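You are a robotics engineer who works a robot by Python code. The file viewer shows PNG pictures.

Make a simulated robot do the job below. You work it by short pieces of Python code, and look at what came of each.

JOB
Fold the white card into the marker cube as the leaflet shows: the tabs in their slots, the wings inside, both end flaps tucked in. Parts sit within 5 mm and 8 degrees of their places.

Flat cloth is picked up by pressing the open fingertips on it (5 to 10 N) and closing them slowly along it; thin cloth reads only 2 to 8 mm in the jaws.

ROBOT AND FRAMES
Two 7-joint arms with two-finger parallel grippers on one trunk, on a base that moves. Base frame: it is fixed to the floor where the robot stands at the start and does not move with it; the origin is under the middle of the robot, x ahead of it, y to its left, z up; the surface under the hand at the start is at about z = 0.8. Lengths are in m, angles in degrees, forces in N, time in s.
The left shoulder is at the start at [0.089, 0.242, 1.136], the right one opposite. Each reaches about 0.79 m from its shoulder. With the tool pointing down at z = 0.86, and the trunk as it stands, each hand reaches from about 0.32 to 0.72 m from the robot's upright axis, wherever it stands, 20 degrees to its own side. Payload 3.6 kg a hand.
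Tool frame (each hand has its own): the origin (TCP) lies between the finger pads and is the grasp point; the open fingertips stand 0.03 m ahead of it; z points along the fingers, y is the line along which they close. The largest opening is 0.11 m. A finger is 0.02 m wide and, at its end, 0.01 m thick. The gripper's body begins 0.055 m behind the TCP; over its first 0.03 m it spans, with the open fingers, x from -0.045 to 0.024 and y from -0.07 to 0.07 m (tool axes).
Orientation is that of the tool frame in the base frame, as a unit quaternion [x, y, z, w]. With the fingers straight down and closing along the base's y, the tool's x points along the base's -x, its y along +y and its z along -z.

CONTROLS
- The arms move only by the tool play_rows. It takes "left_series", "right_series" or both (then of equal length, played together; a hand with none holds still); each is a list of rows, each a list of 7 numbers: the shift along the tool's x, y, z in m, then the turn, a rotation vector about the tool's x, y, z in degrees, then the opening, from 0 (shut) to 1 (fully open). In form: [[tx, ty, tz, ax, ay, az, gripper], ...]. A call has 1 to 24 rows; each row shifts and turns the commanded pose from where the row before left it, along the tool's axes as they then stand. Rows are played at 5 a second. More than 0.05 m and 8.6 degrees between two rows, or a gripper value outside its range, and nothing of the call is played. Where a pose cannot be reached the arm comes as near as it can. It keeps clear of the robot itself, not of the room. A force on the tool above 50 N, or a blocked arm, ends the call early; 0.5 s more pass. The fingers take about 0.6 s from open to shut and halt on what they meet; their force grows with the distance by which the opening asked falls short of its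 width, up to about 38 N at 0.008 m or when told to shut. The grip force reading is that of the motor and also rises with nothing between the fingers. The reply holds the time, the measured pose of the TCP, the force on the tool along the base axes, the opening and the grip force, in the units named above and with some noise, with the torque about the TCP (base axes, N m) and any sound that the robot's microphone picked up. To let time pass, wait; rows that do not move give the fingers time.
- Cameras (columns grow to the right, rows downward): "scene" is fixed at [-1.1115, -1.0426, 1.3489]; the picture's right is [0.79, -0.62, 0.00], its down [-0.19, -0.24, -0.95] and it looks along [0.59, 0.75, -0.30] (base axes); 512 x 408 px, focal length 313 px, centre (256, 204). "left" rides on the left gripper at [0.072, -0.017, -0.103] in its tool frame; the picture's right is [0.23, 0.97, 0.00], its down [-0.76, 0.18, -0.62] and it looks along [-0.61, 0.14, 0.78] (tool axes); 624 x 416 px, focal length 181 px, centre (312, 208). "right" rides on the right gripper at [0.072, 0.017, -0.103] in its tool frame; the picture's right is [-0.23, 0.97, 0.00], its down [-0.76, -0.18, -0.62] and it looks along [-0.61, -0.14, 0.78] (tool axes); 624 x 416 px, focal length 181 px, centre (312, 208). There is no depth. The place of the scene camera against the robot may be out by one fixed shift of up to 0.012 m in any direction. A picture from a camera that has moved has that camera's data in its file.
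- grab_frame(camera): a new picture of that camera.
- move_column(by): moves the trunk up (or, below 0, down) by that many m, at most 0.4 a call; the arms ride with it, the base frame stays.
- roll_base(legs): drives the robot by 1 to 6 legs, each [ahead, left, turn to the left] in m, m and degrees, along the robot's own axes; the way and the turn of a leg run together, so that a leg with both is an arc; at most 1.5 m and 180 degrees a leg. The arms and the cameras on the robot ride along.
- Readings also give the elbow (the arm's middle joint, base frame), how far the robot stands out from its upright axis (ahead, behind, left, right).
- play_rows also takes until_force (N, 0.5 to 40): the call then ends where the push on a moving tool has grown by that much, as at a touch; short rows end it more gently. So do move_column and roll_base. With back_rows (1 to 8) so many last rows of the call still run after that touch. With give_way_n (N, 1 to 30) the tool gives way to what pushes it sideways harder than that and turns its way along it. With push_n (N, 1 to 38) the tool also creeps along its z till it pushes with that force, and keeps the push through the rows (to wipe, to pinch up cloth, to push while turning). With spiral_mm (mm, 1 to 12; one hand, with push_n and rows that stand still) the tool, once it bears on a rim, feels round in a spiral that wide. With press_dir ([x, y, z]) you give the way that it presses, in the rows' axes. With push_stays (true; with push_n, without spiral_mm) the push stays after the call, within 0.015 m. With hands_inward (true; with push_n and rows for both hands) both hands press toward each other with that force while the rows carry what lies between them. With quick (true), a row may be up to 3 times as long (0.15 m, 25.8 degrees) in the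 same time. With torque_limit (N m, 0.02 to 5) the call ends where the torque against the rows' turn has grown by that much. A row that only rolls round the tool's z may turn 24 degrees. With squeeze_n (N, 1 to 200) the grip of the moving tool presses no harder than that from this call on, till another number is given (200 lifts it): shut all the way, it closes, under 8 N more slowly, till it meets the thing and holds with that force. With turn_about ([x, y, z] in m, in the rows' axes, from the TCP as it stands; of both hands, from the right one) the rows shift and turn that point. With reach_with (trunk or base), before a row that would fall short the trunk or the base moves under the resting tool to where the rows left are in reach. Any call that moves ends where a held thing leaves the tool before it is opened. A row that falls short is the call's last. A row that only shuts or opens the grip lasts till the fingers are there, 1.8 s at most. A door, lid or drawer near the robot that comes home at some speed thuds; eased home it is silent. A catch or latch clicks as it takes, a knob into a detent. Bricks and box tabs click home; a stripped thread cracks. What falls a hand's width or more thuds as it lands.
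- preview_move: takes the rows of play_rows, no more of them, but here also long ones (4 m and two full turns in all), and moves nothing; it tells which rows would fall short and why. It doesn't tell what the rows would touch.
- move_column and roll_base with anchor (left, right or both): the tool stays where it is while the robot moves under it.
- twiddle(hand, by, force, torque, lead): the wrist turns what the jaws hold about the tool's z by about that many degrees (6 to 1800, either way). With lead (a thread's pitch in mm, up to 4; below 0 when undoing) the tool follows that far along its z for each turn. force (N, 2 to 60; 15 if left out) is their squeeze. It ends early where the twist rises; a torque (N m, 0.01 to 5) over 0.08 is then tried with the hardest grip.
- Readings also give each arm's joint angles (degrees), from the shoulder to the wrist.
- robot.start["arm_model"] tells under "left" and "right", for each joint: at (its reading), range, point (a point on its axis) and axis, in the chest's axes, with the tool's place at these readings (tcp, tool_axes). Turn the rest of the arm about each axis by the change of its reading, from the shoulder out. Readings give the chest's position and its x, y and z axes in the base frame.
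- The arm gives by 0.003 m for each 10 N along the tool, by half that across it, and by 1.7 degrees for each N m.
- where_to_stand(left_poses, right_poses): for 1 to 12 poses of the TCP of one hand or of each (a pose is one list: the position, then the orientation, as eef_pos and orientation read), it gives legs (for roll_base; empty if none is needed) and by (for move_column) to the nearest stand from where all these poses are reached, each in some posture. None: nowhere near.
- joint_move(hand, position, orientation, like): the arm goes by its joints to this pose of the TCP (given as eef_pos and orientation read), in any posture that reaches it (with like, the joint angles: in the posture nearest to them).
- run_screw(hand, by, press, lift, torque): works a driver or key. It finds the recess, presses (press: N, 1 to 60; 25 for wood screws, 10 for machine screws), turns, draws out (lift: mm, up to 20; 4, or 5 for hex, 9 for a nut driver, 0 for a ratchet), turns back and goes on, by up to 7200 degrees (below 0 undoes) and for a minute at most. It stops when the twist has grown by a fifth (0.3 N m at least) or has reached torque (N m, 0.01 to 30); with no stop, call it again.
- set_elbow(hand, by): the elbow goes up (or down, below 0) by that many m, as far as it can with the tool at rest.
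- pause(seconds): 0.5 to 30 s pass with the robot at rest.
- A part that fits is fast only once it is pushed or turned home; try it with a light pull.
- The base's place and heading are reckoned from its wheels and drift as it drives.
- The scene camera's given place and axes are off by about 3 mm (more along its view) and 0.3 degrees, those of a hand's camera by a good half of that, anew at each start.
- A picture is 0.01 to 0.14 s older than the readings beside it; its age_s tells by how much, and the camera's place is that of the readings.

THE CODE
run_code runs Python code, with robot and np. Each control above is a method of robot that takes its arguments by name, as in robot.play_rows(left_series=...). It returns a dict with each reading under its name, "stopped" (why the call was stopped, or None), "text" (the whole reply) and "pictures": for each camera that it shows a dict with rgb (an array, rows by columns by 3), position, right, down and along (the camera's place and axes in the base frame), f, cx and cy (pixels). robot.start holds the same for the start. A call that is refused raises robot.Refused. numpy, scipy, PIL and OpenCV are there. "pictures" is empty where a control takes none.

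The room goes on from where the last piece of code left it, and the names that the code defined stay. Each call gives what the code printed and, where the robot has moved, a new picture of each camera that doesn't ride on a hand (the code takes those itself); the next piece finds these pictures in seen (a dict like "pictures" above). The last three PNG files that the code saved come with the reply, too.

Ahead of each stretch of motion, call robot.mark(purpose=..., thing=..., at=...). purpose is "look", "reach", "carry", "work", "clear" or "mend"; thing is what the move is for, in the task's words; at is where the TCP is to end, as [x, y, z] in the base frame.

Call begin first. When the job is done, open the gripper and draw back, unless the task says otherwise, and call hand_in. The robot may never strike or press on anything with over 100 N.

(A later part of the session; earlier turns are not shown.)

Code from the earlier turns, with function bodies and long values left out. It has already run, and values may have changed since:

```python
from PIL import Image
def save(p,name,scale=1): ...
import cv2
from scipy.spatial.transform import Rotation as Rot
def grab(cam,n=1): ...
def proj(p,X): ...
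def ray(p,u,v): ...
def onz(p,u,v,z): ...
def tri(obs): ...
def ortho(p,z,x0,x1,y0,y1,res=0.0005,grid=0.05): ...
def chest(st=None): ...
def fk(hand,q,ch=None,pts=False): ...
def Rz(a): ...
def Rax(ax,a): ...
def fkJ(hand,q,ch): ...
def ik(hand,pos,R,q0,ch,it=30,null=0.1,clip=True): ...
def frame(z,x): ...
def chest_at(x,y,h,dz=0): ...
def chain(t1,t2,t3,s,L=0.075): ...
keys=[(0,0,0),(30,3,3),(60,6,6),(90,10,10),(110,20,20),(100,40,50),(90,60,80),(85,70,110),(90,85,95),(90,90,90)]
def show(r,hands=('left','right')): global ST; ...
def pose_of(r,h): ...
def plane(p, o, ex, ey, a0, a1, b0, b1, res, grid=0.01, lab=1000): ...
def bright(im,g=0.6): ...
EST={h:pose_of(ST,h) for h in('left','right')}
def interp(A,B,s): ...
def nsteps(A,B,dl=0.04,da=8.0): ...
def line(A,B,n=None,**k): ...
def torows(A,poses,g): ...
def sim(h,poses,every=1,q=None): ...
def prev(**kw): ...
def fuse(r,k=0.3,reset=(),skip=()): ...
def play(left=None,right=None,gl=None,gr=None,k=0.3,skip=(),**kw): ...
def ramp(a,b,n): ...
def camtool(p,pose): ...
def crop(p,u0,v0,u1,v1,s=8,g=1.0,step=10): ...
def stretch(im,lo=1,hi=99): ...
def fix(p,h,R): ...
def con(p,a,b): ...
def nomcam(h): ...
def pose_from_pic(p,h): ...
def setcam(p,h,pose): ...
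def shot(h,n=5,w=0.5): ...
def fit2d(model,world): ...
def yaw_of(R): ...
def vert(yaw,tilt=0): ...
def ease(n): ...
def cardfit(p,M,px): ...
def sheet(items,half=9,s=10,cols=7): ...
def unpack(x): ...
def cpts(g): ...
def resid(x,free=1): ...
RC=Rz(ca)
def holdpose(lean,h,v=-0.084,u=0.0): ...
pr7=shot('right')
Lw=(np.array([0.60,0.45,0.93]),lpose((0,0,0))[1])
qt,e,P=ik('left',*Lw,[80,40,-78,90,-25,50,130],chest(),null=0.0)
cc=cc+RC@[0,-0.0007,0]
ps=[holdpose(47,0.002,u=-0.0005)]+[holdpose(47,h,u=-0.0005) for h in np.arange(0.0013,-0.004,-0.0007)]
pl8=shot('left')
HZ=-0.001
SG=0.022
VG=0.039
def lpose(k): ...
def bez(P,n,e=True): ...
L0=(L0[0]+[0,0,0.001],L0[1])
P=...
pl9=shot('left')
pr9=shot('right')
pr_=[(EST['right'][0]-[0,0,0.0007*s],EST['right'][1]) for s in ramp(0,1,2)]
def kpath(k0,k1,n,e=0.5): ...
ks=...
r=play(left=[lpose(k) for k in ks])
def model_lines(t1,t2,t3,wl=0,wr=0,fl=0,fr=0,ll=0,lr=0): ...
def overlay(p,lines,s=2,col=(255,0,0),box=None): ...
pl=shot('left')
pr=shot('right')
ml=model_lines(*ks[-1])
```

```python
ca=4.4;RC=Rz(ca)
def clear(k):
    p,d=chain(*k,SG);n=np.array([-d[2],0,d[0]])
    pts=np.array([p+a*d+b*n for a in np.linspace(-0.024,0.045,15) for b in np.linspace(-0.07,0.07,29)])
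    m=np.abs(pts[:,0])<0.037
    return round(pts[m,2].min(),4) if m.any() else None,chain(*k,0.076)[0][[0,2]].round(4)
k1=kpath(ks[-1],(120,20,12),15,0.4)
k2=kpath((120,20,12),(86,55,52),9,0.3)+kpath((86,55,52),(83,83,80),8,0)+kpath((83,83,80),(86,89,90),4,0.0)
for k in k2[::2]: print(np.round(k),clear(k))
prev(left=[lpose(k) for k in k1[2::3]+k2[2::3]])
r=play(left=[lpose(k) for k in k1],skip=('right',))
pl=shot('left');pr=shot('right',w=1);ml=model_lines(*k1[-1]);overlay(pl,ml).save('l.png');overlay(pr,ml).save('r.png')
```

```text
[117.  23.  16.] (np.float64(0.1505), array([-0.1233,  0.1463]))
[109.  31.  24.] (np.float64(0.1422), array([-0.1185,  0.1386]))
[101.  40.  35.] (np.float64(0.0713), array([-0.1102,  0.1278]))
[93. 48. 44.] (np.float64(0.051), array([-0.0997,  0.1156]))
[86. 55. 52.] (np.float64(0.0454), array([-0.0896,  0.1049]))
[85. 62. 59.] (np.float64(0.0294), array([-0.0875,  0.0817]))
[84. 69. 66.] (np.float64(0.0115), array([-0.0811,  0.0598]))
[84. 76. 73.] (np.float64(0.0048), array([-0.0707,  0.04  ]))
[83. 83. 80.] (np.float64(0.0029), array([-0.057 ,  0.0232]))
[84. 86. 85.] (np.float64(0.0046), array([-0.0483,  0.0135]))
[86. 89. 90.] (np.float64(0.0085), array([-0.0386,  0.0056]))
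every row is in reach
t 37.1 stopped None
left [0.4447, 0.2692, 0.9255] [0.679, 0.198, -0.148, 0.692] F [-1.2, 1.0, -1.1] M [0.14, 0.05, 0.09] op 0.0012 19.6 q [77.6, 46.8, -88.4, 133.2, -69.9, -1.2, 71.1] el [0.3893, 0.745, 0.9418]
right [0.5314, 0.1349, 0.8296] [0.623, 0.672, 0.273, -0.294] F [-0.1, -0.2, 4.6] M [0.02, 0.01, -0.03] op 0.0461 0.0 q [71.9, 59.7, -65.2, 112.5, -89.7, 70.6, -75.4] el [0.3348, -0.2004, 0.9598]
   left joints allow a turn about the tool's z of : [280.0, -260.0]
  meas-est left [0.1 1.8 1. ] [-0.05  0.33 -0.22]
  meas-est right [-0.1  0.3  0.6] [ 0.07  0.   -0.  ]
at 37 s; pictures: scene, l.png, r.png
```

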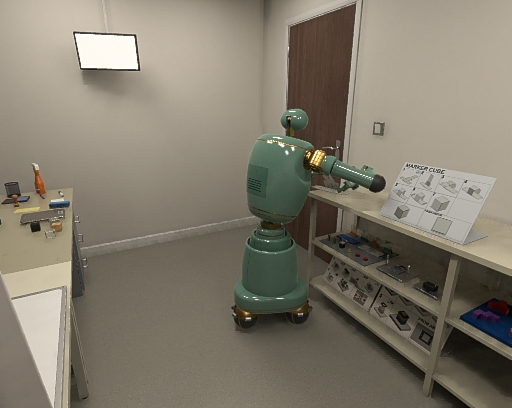

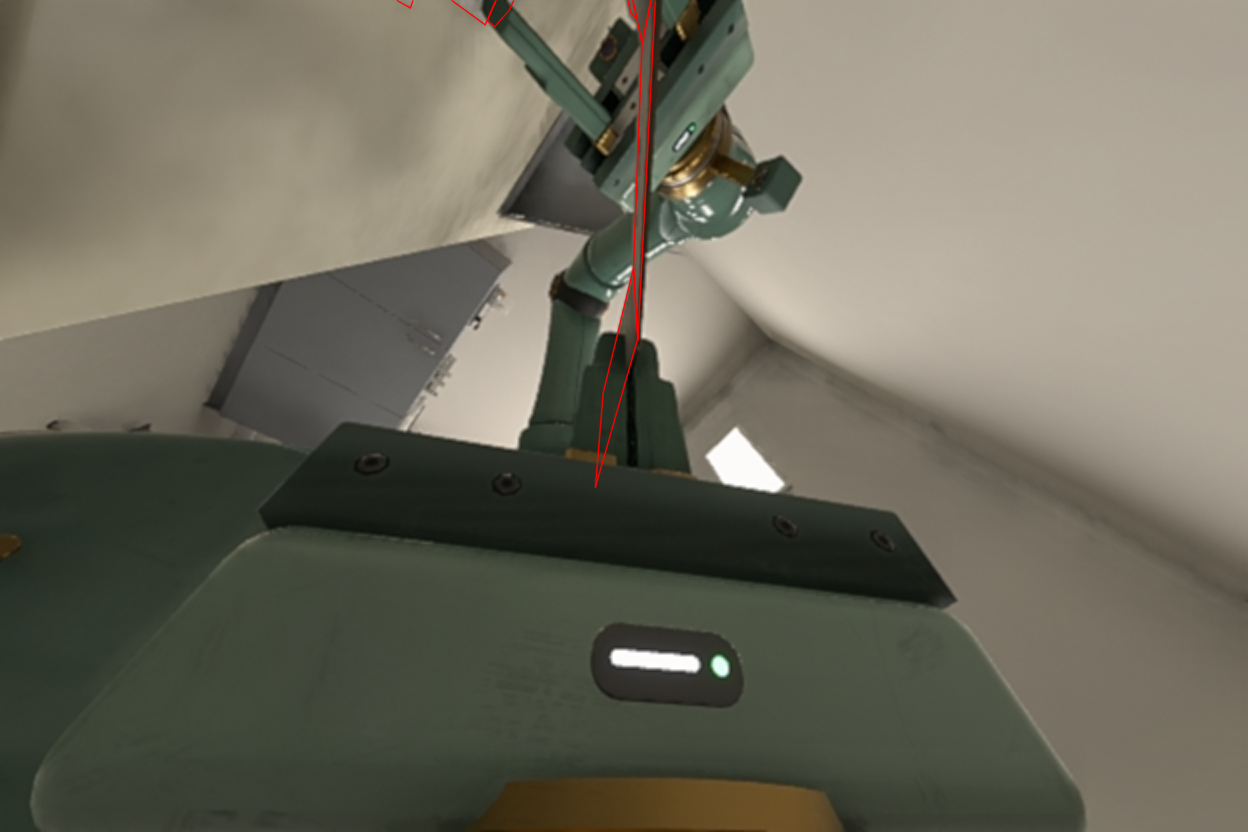

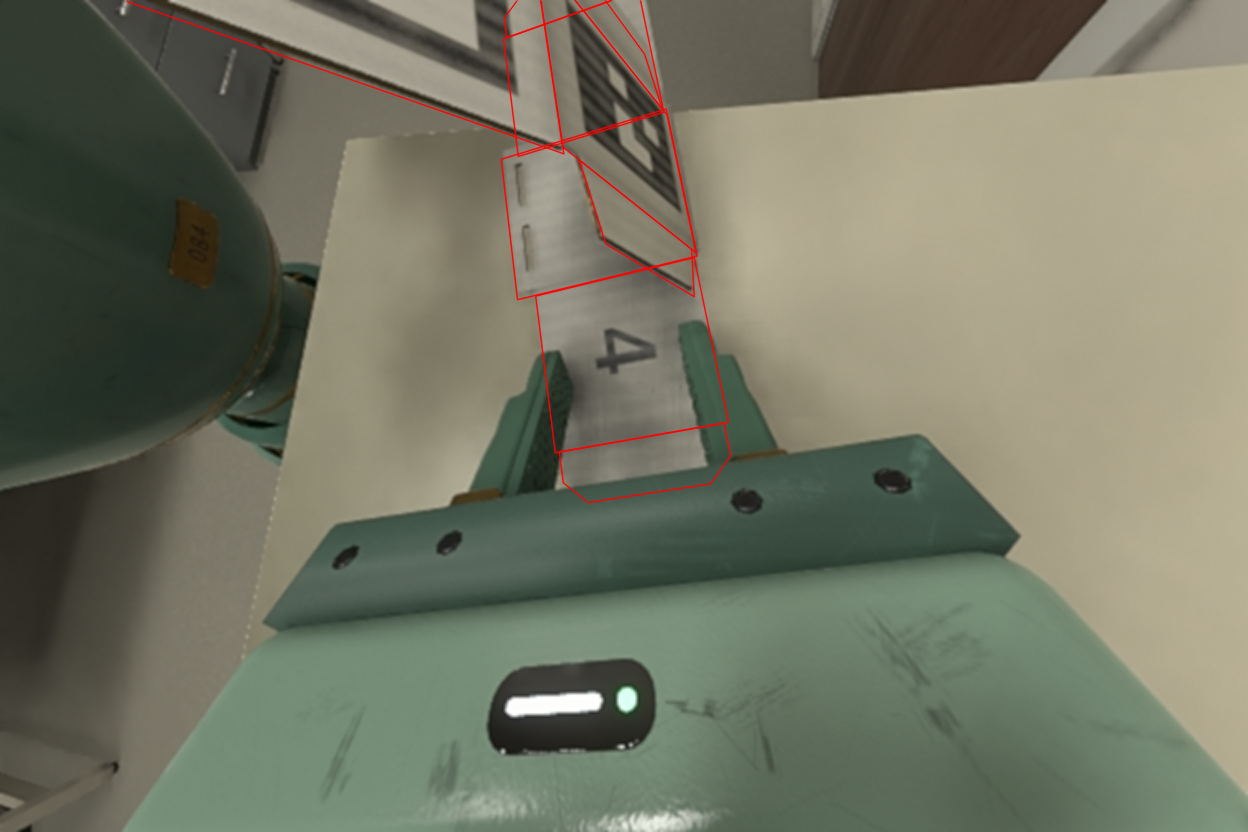

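```python
cc=cc+RC@[0,0.0018,0]
print('pic pose vs plan',(pose_from_pic(grab('left'),'left')[0]-lpose(k1[-1])[0])*1000)
EST['left']=lpose(k1[-1])
k2[-1]=(86,88.5,89.8)
r=play(left=[lpose(k) for k in k2],skip=('right',))
pl=shot('left');pr=shot('right',w=1);ml=model_lines(*k2[-1]);overlay(pl,ml).save('l.png');overlay(pr,ml).save('r.png')
Image.fromarray(crop(pr,200,40,320,170,8,0.7)).save('o.png')
```

```text
pic pose vs plan [-0.5721  1.2496  1.0499]
t 41.7 stopped None
left [0.4863, 0.2709, 0.8615] [0.541, -0.454, 0.494, 0.508] F [0.3, -0.7, 0.4] M [0.08, 0.02, 0.03] op 0.0012 20.1 q [42.8, 35.8, -53.7, 118.3, -78.4, 31.5, -66.2] el [0.315, 0.7006, 0.8224]
right [0.5314, 0.1348, 0.8297] [0.623, 0.672, 0.273, -0.294] F [0.7, -0.9, 4.7] M [0.06, -0.02, 0.01] op 0.0461 0.1 q [71.9, 59.7, -65.2, 112.5, -89.7, 70.6, -75.4] el [0.3348, -0.2004, 0.9598]
   left joints allow a turn about the tool's z of : [100.0, -360.0]
  meas-est left [-0.8 -1.6  0.4] [-0.2   0.08 -0.2 ]
  meas-est right [-0.1  0.2  0.7] [ 0.07  0.   -0.  ]
at 42 s; pictures: scene, l.png, r.png, o.png
```

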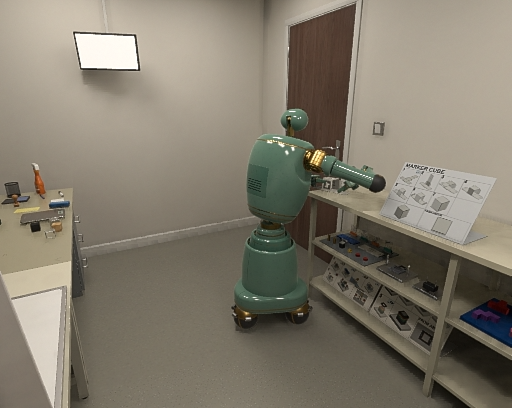

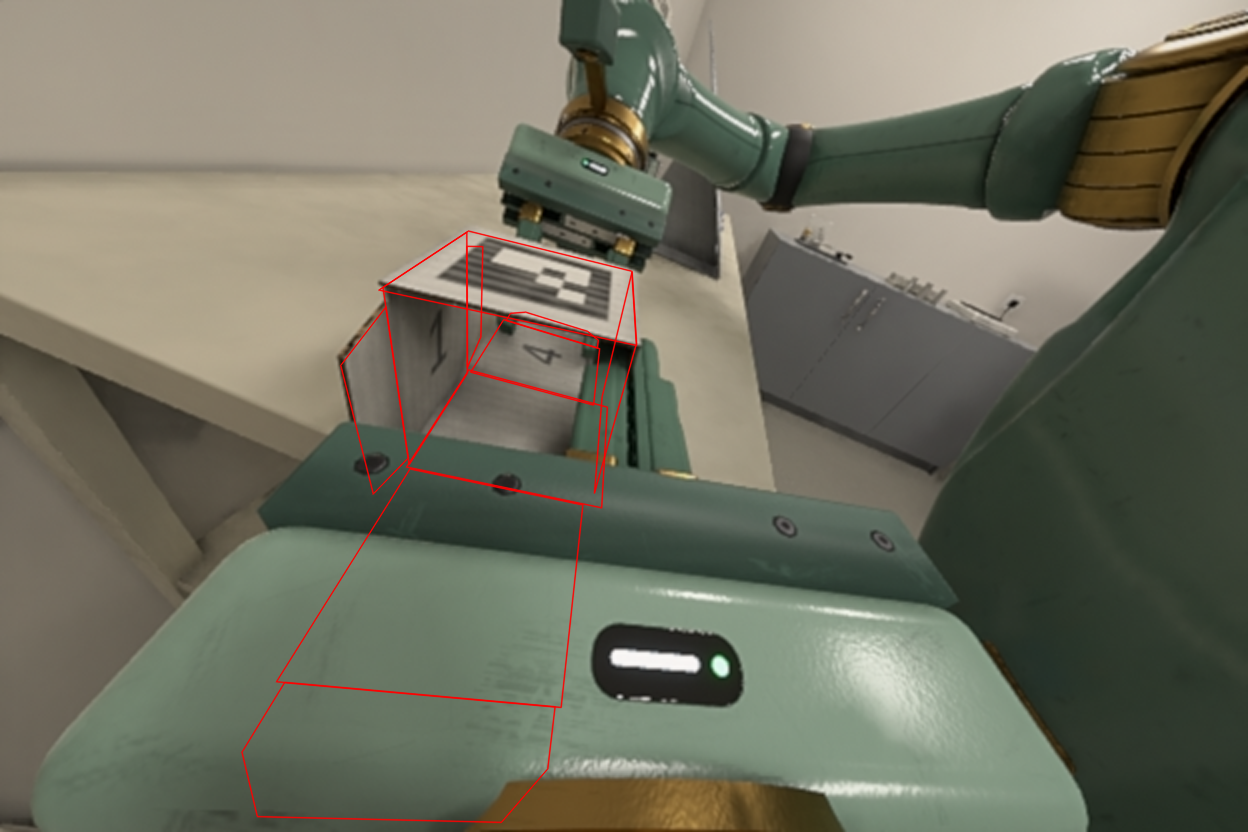

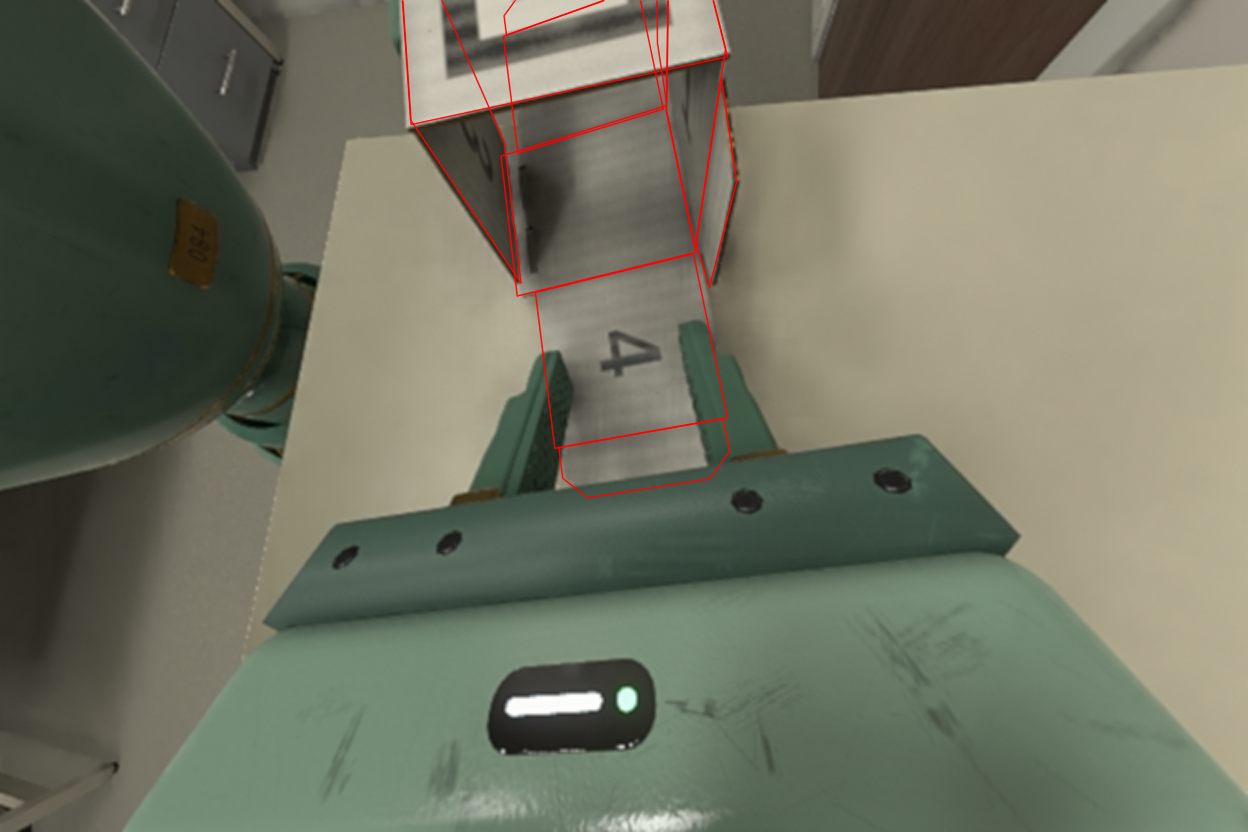

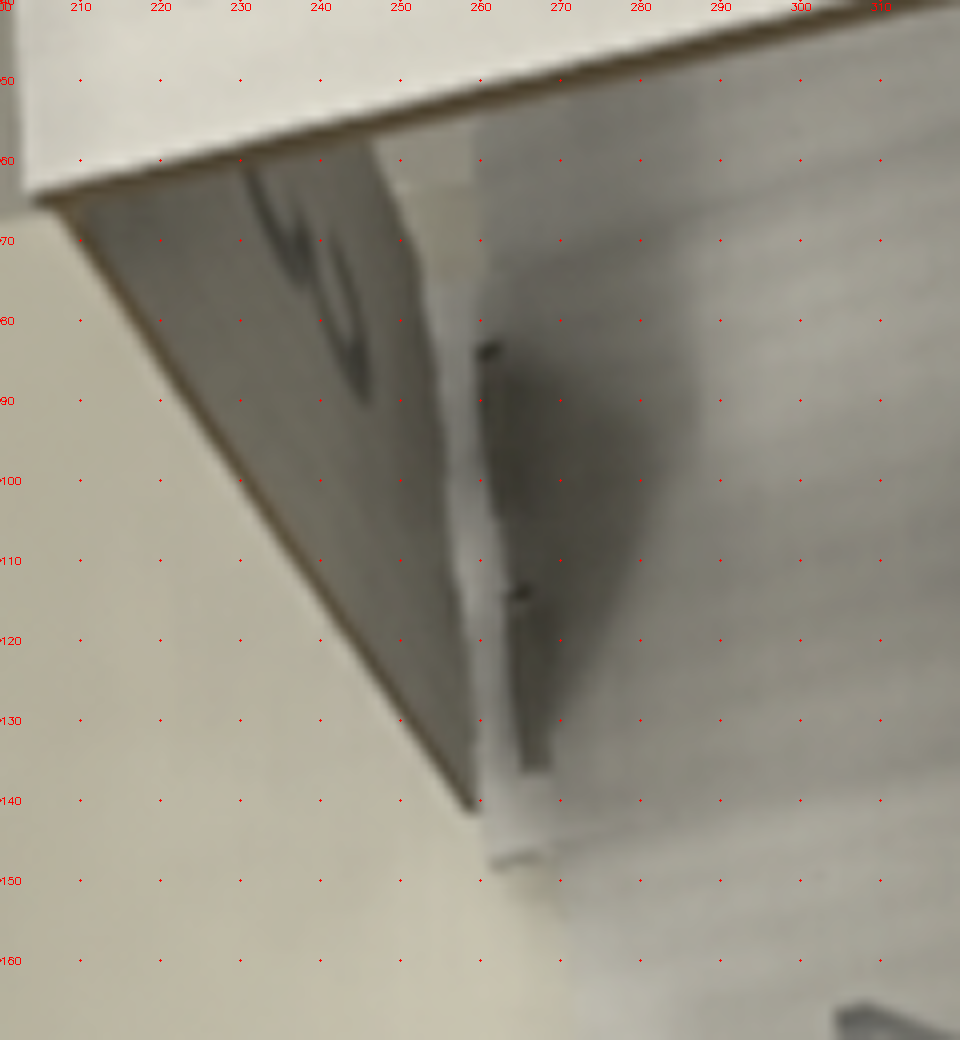

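```python
def onv(p,u,v,vv):
    d=RC.T@ray(p,u,v);o=RC.T@(p['position']-cc);return o+d*(vv-o[1])/d[1]
def onu(p,u,v,uu):
    d=RC.T@ray(p,u,v);o=RC.T@(p['position']-cc);return o+d*(uu-o[0])/d[0]
for n,uv in dict(s0=(261,82.8),s2=(264.7,113.3),s3=(267,136.5),fr=(261,147.7),four=(315.5,177)).items(): print(n,RC.T@(onz(pr,*uv,0.802)-cc)*1000)
print('before: s0,s3',RC.T@(onz(pr9,517/2,169/2,0.802)-cc)*1000,RC.T@(onz(pr9,529/2,276/2,0.802)-cc)*1000)
for dv in(0,-0.001):
    print('corner',onv(pr,259.2,142,-0.0365+dv)*1000,'hinge3',onv(pr,206.5,65.5,-0.0372+dv)*1000,'far corner',onv(pr,252.3,73,0.0365+dv)*1000,'h2',onv(pr,363,28.5,-0.0377+dv)*1000)
print(chain(*k2[-1],0.074)[0],chain(*k2[-1],0.0)[0])
print('left tcp',RC.T@(pl['pose'][0]-cc)*1000,np.degrees(np.arcsin((RC.T@pl['pose'][1])[0,0])))
Image.fromarray(plane(con(pr,30,150),cc+RC@[-0.0395,0,0],RC[:,1],[0,0,-1],-0.05,0.05,-0.02,0.03,0.0001)).save('o.png')
```

```text
s0 [-34.4668  28.6419   0.    ]
s2 [-34.6237  -4.817    0.    ]
s3 [-35.226  -28.7567   0.    ]
fr [-42.2533 -38.2518   0.    ]
four [  2.7709 -76.4551   0.    ]
before: s0,s3 [-37.1647  26.724    0.    ] [-37.811  -30.0917   0.    ]
corner [-40.6316 -36.5      6.5616] hinge3 [-32.8845 -37.2     79.0416] far corner [-40.0329  36.5      5.1409] h2 [ 42.5141 -37.7     73.7337]
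corner [-39.9959 -37.5      8.1034] hinge3 [-32.33   -38.2     79.7899] far corner [-39.6844  35.5      6.0038] h2 [ 42.2291 -38.7     74.5455]
[-0.0393  0.      0.0084] [-0.0319  0.      0.082 ]
left tcp [-34.8463  38.2753  59.6398] 5.743953940680263
at 42 s; pictures: o.png
```

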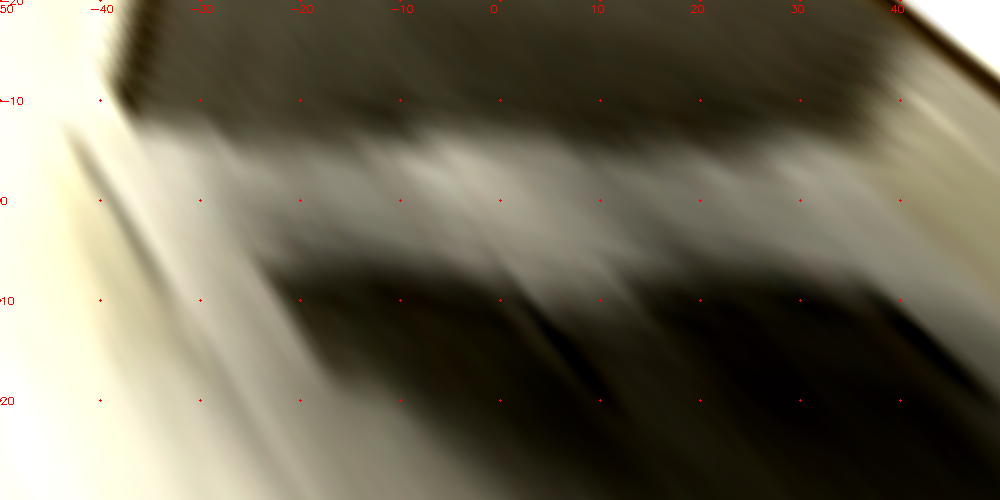

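```python
cc=cc+RC@[0.0027,0,0]
T=lpose((90,90,90));EST['left']=lpose(k2[-1]);EST['left']=(EST['left'][0]-RC@[0.0027,0,0],EST['left'][1])
robot.mark(purpose='work',thing='tabs into their slots',at=[float(v) for v in T[0]])
T1=(T[0]+RC@[0.0008,0,0.004],T[1])
r=play(left=line(EST['left'],T1,3),skip=('right','left'))
pr=shot('right',w=1)
Image.fromarray(crop(con(pr,0,200),200,40,320,170,8,0.7)).save('o.png')
```

```text
t 42.5 stopped None
left [0.4869, 0.271, 0.8597] [0.519, -0.48, 0.517, 0.481] F [-0.4, 1.8, -0.5] M [0.07, 0.05, 0.0] op 0.0012 19.8 q [42.5, 35.4, -53.4, 117.8, -79.1, 32.1, -71.9] el [0.3164, 0.7004, 0.8231]
right [0.5314, 0.135, 0.8296] [0.623, 0.672, 0.273, -0.294] F [-0.5, -0.4, 4.5] M [0.04, 0.03, -0.04] op 0.0461 0.0 q [71.9, 59.7, -65.2, 112.5, -89.7, 70.6, -75.4] el [0.3348, -0.2004, 0.9598]
   left joints allow a turn about the tool's z of : [100.0, -360.0]
  meas-est left [-0.3 -1.5  1.7] [ 0.05  0.17 -0.1 ]
  meas-est right [-0.1  0.4  0.6] [ 0.07  0.   -0.  ]
at 43 s; pictures: scene, o.png
```

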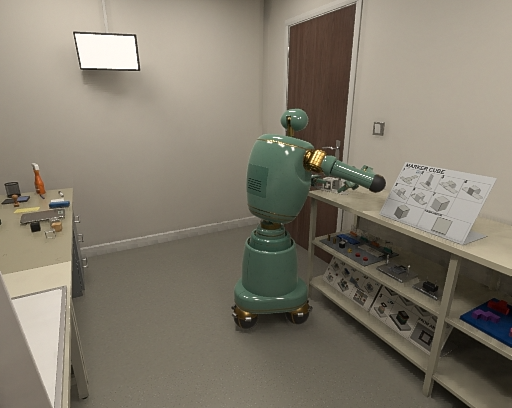

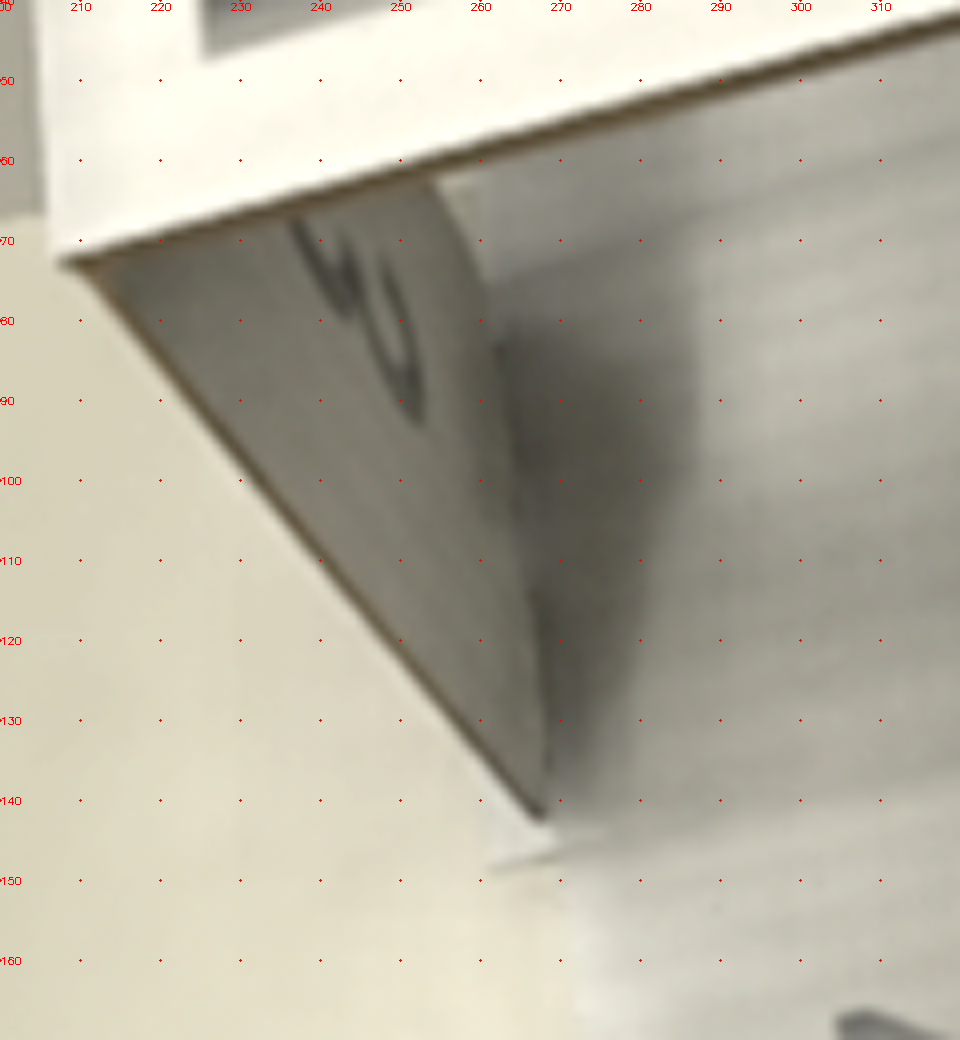

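```python
print('corner',onv(pr,267.5,142.8,-0.037)*1000)
A=EST['left']
r=play(left=line(A,(A[0]+RC@[-0.0004,0,-0.009],A[1]),12),until_force=7,skip=('right',))
print(r['text'][-400:])
print('left tcp',RC.T@(EST['left'][0]-cc)*1000)
pr=shot('right',w=1)
Image.fromarray(crop(con(pr,0,200),200,40,320,170,8,0.7)).save('o.png')
```

```text
corner [-36.9733 -37.       3.2828]
t 44.6 stopped stopped in row 8 (left hand): the force on the tool changed by as much as was asked; the commanded pose now lies on the row's line, as far along as the tool got
left [0.4868, 0.2711, 0.8566] [0.519, -0.48, 0.518, 0.483] F [-0.8, 0.8, 1.2] M [-0.06, -0.04, -0.02] op 0.0012 20.1 q [41.9, 35.2, -53.1, 117.5, -78.5, 32.4, -73.1] el [0.3139, 0.699, 0.8211]
right [0.5313, 0.1345, 0.8297] [0.623, 0.672, 0.272, -0.293] F [-0.3, 0.3, 2.6] M [0.05, 0.03, 0.03] op 0.0461 0.0 q [71.9, 59.7, -65.2, 112.6, -89.7, 70.7, -75.3] el [0.3348, -0.2004, 0.9598]
   left joints allow a turn about the tool's z of : [100.0, -360.0]
   heard : click, click, click, click, click, click, click, click
   stopped in row 8 (left hand) : the force on the tool changed by as much as was asked; the commanded pose now lies on the row's line, as far along as the tool got
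  meas-est left [-0.  -1.3  7.6] [-0.12  0.22 -0.16]
  meas-est right [-0.2 -0.1  0.7] [-0.08 -0.    0.  ]
3, -0.3]
stands out: [0.539, 0.299, 0.477, 0.571]
chest position: [0.1595, 0.2964, 1.0593]
chest axes: [[0.9589, -0.0068, -0.2837], [0.0071, 1.0, 0.0], [0.2837, -0.002, 0.9589]]
heard: click, click, click, click, click, click, click, click
stopped in row 8 (left hand): the force on the tool changed by as much as was asked; the commanded pose now lies on the row's line, as far along as the tool got
left tcp [-37.2267  37.6632  54.6   ]
at 45 s; pictures: scene, o.png
```

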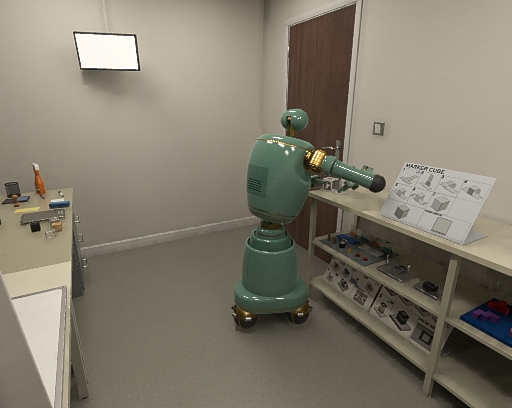

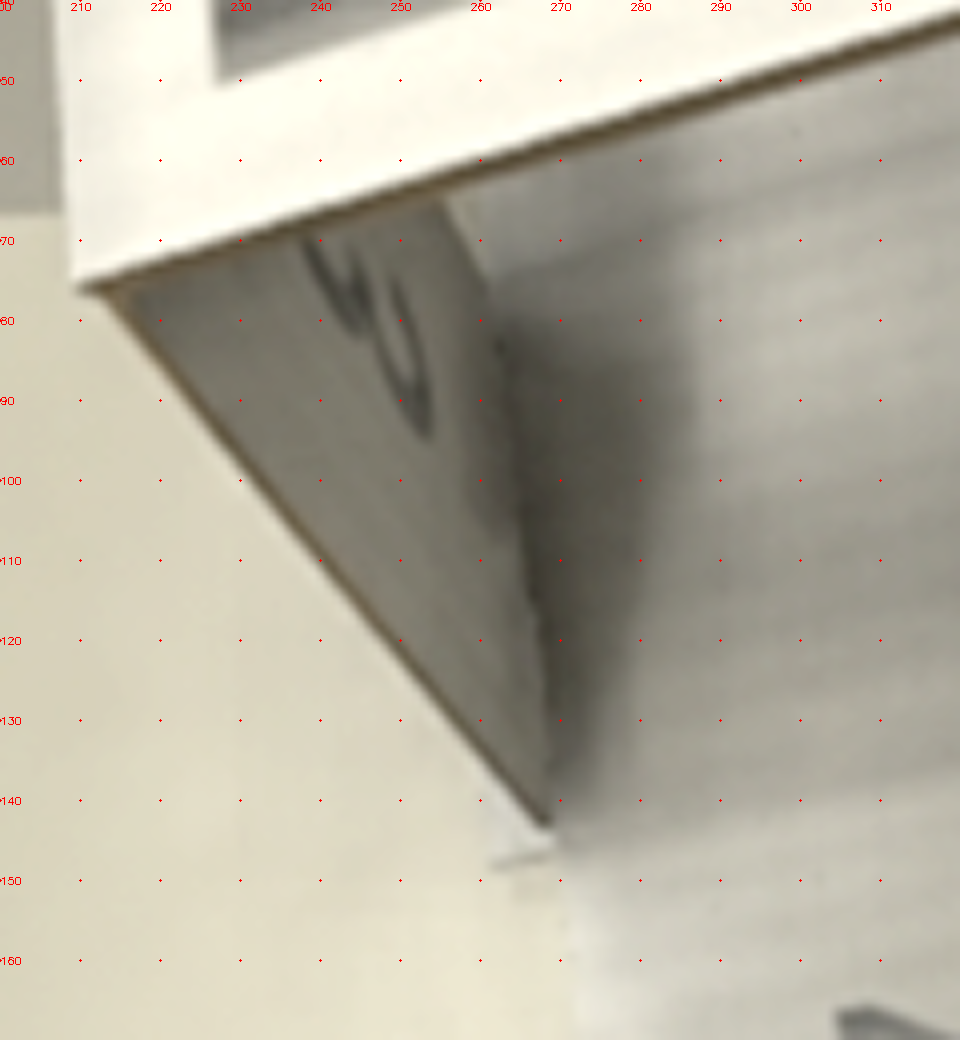

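```python
A=EST['left']
ps=line(A,(A[0]+[0,0,-0.0016],A[1]),2);ps+=[ps[-1]]*2
r=play(left=ps,skip=('right','left'))
print('left tcp',RC.T@(np.array(r['left_eef_pos'])-cc)*1000)
pr=shot('right',w=1)
Image.fromarray(crop(con(pr,0,200),200,40,320,170,8,0.7)).save('o.png')
```

```text
t 45.5 stopped None
left [0.4868, 0.2712, 0.8566] [0.518, -0.479, 0.518, 0.483] F [1.0, -0.8, 5.0] M [-0.02, 0.01, -0.04] op 0.0012 20.4 q [41.8, 35.2, -53.0, 117.5, -78.4, 32.4, -73.3] el [0.3118, 0.6977, 0.8212]
right [0.5314, 0.1344, 0.8298] [0.623, 0.672, 0.272, -0.293] F [0.7, 0.4, 2.6] M [0.03, 0.01, -0.04] op 0.0461 0.1 q [71.9, 59.7, -65.2, 112.5, -89.7, 70.7, -75.4] el [0.3329, -0.202, 0.9635]
   left_mean force : [0.79, -1.29, 5.05]
   right_mean force : [0.0, -0.34, 1.53]
   left joints allow a turn about the tool's z of : [100.0, -360.0]
  meas-est left [0.  0.1 1.6] [-0.11 -0.    0.  ]
  meas-est right [-0.1 -0.2  0.8] [-0.08 -0.    0.  ]
left tcp [-37.219   37.7629  54.6   ]
at 46 s; pictures: scene, o.png
```

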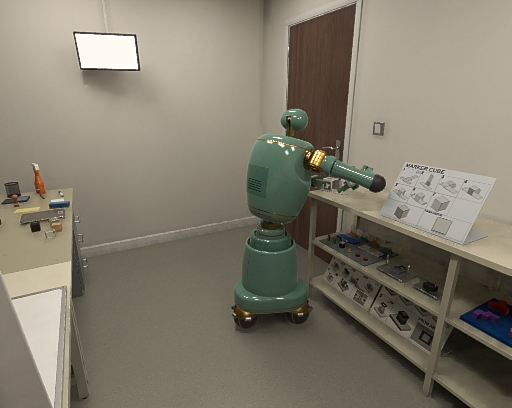

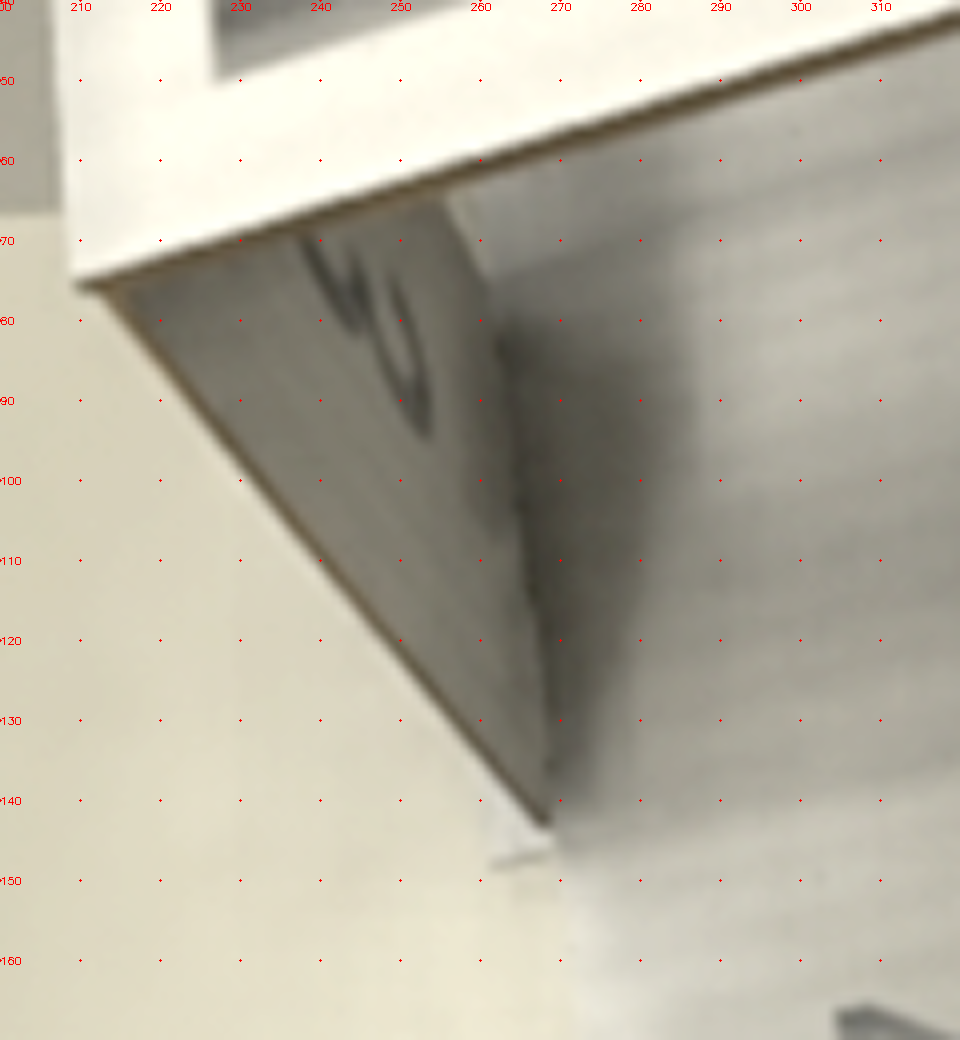

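```python
pr_seat=pr;A_seat=EST['left']
ps=line(A_seat,(A_seat[0]+[0,0,0.0045],A_seat[1]),3);ps+=[ps[-1]]*2
r=play(left=ps,skip=('right','left'))
print('left tcp',RC.T@(np.array(r['left_eef_pos'])-cc)*1000)
pr=shot('right',w=1)
Image.fromarray(np.hstack([crop(con(p,0,220),235,60,300,165,9,0.7) for p in(pr_seat,pr)])).save('o.png')
```

```text
t 47.4 stopped None
left [0.4889, 0.2723, 0.8589] [0.519, -0.481, 0.516, 0.482] F [0.2, 0.1, -2.7] M [0.14, 0.03, -0.07] op 0.0012 20.1 q [42.4, 35.6, -53.1, 117.8, -78.7, 32.5, -72.3] el [0.3149, 0.7025, 0.8187]
right [0.533, 0.1349, 0.8308] [0.623, 0.672, 0.273, -0.294] F [0.1, -0.1, 4.1] M [0.05, 0.01, -0.02] op 0.0461 0.0 q [72.0, 59.7, -65.1, 112.6, -89.6, 70.7, -75.4] el [0.3329, -0.202, 0.9635]
   left_mean force : [-0.06, -0.24, -1.29]
   right_mean force : [-0.14, -0.12, 3.49]
   left joints allow a turn about the tool's z of : [100.0, -360.0]
  meas-est left [ 2.1  1.2 -0.6] [ 0.23  0.01 -0.11]
  meas-est right [1.5 0.3 1.8] [ 0.07  0.   -0.  ]
left tcp [-35.0408  38.6985  56.9   ]
at 47 s; pictures: scene, o.png
```

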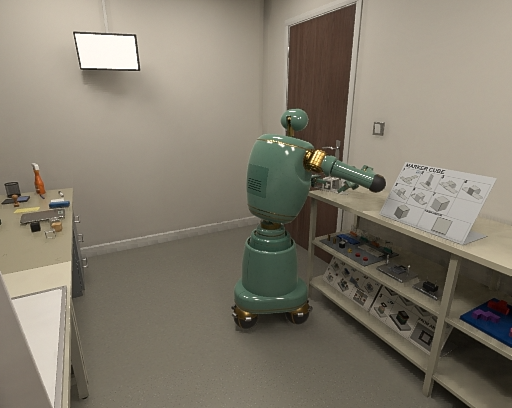

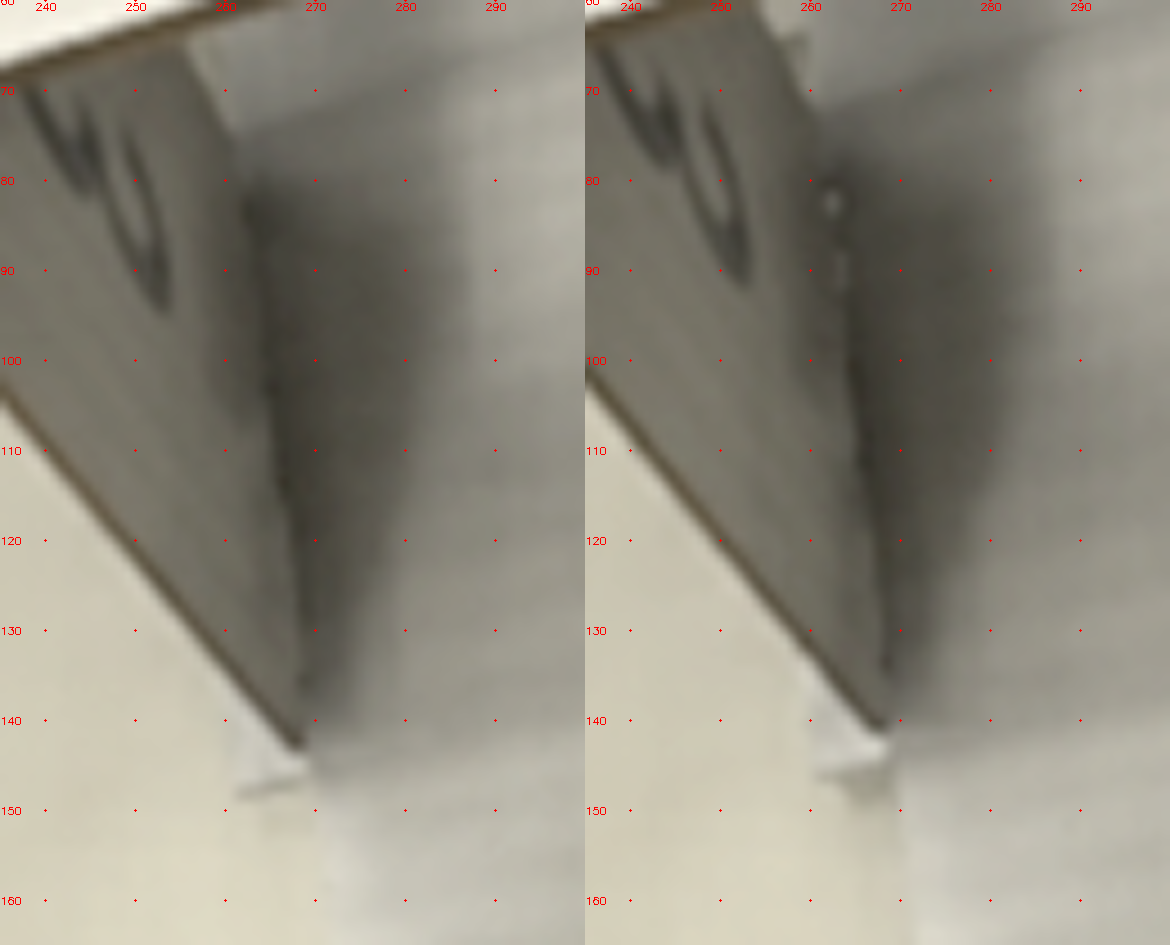

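```python
def rlead(u,v,h,lean=47):
    R=RC@frame([0,np.sin(np.radians(lean)),-np.cos(np.radians(lean))],[0,1,0])
    return cc+RC@[u,v,h]-R@[0.01,0,0.03],R
EST['right']=(np.array([0.5316,0.1347,0.8290]),EST['right'][1])
print('lead now',RC.T@(EST['right'][0]+EST['right'][1]@[0.01,0,0.03]-cc))
robot.mark(purpose='reach',thing='right wing',at=[float(v) for v in rlead(0.055,-0.052,0.036)[0]])
wp=[(-0.002,-0.072,0.019),(0.006,-0.074,0.026),(0.02,-0.075,0.032),(0.036,-0.074,0.035),(0.05,-0.070,0.036),(0.057,-0.061,0.036),(0.055,-0.052,0.036)]
A=EST['left'];pl_=line(A,(A[0]-[0,0,0.0031],A[1]),2);pl_+=[pl_[-1]]*5
r=play(left=pl_,right=[rlead(*w) for w in wp],gr=[0.42,0.3,0.15,0.03,0.0,0.0,0.0],skip=('left',))
pr=shot('right');overlay(pr,model_lines(90,90,90)).save('r.png')
```

```text
lead now [-0.003 -0.073  0.014]
t 49.3 stopped None
left [0.4889, 0.2707, 0.8566] [0.518, -0.481, 0.517, 0.483] F [0.3, 0.6, 1.5] M [-0.02, 0.01, 0.01] op 0.0012 20.0 q [41.8, 35.3, -52.8, 117.3, -78.1, 32.8, -73.6] el [0.312, 0.6978, 0.8232]
right [0.5879, 0.1592, 0.8515] [0.624, 0.673, 0.269, -0.292] F [0.5, -0.3, 0.3] M [0.01, 0.0, 0.0] op 0.0058 0.1 q [79.2, 49.3, -66.0, 100.3, -91.5, 77.4, -76.7] el [0.3783, -0.167, 0.9621]
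   left joints allow a turn about the tool's z of : [100.0, -360.0]
   right joints allow a turn about the tool's z of : [250.0, -90.0]
  meas-est left [ 2.1 -0.4  0.2] [ 0.06 -0.06 -0.17]
  meas-est right [ 0.1 -0.9  0.4] [-0.22  0.12 -0.01]
at 49 s; pictures: scene, r.png
```

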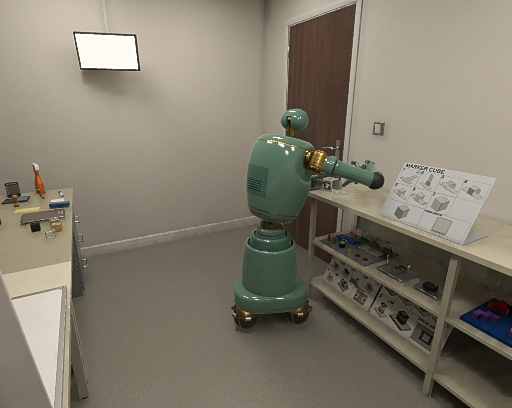

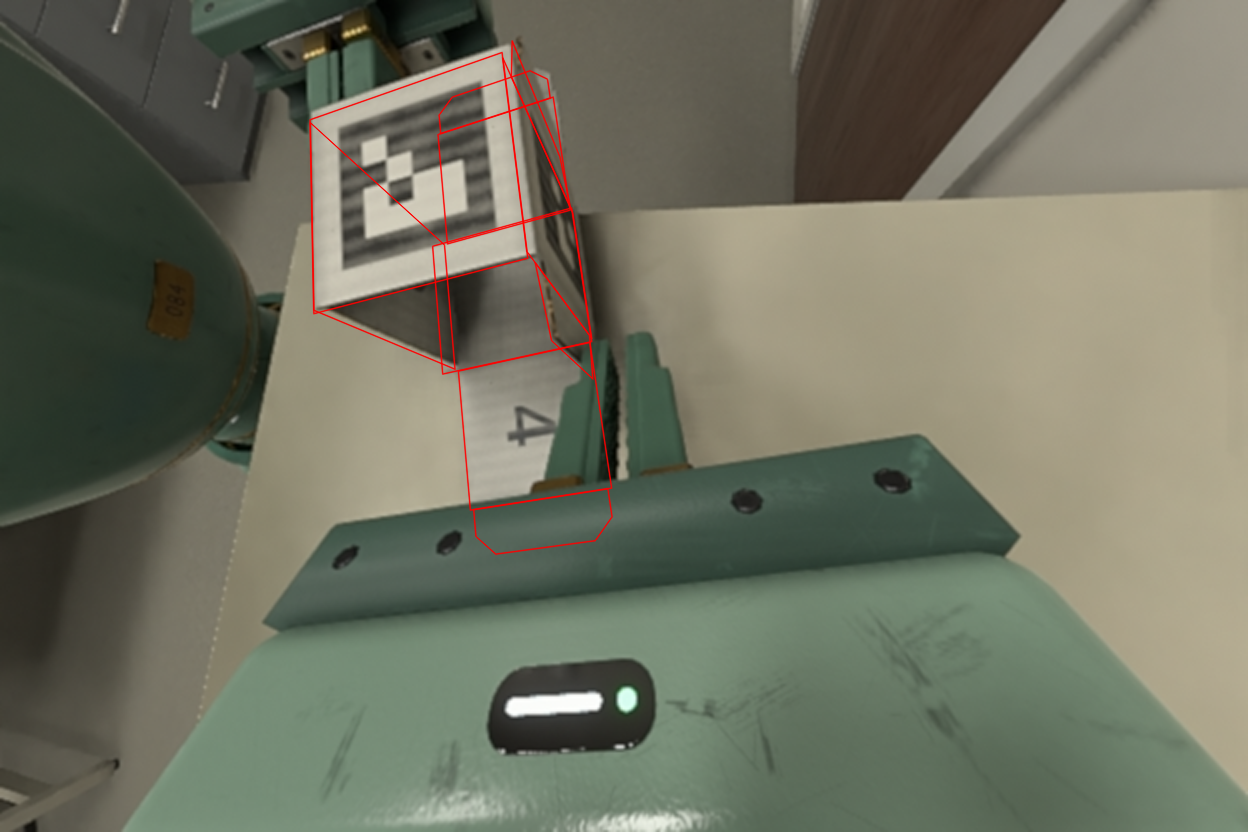

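```python
cc=cc+RC@[0.0007,0.0003,0]
wp=[(0.051,-0.0515),(0.044,-0.051),(0.036,-0.0495),(0.028,-0.046),(0.021,-0.0415),(0.016,-0.037),(0.013,-0.0335),(0.012,-0.031)]
robot.mark(purpose='work',thing='right wing: fold it inside',at=[float(v) for v in rlead(*wp[-1],0.036)[0]])
r=play(right=[rlead(*w,0.036) for w in wp],gr=0.0,skip=('left',))
pr=shot('right');pl=shot('left',w=1);ml=model_lines(90,90,90,0,108)
overlay(pr,ml,5,box=(200,0,420,220)).save('r.png');overlay(pl,ml,5,box=(150,80,350,240)).save('l.png')
prw,plw=pr,pl
```

```text
t 51.2 stopped None
left [0.4887, 0.271, 0.8566] [0.518, -0.48, 0.517, 0.483] F [-0.9, -0.3, 2.4] M [0.0, 0.04, 0.04] op 0.0012 20.1 q [41.8, 35.4, -52.7, 117.4, -78.1, 32.8, -73.7] el [0.312, 0.6978, 0.8232]
right [0.5449, 0.178, 0.8515] [0.624, 0.673, 0.269, -0.291] F [0.5, -1.3, -0.1] M [0.0, -0.01, -0.03] op 0.0001 10.6 q [76.3, 52.3, -65.6, 112.0, -94.6, 72.2, -66.6] el [0.3652, -0.178, 0.9577]
   right joints allow a turn about the tool's z of : [240.0, -100.0]
  meas-est left [ 1.9 -0.1  0.2] [-0.    0.   -0.11]
  meas-est right [ 0.9 -0.1  0.4] [-0.3   0.04 -0.05]
at 51 s; pictures: scene, r.png, l.png
```

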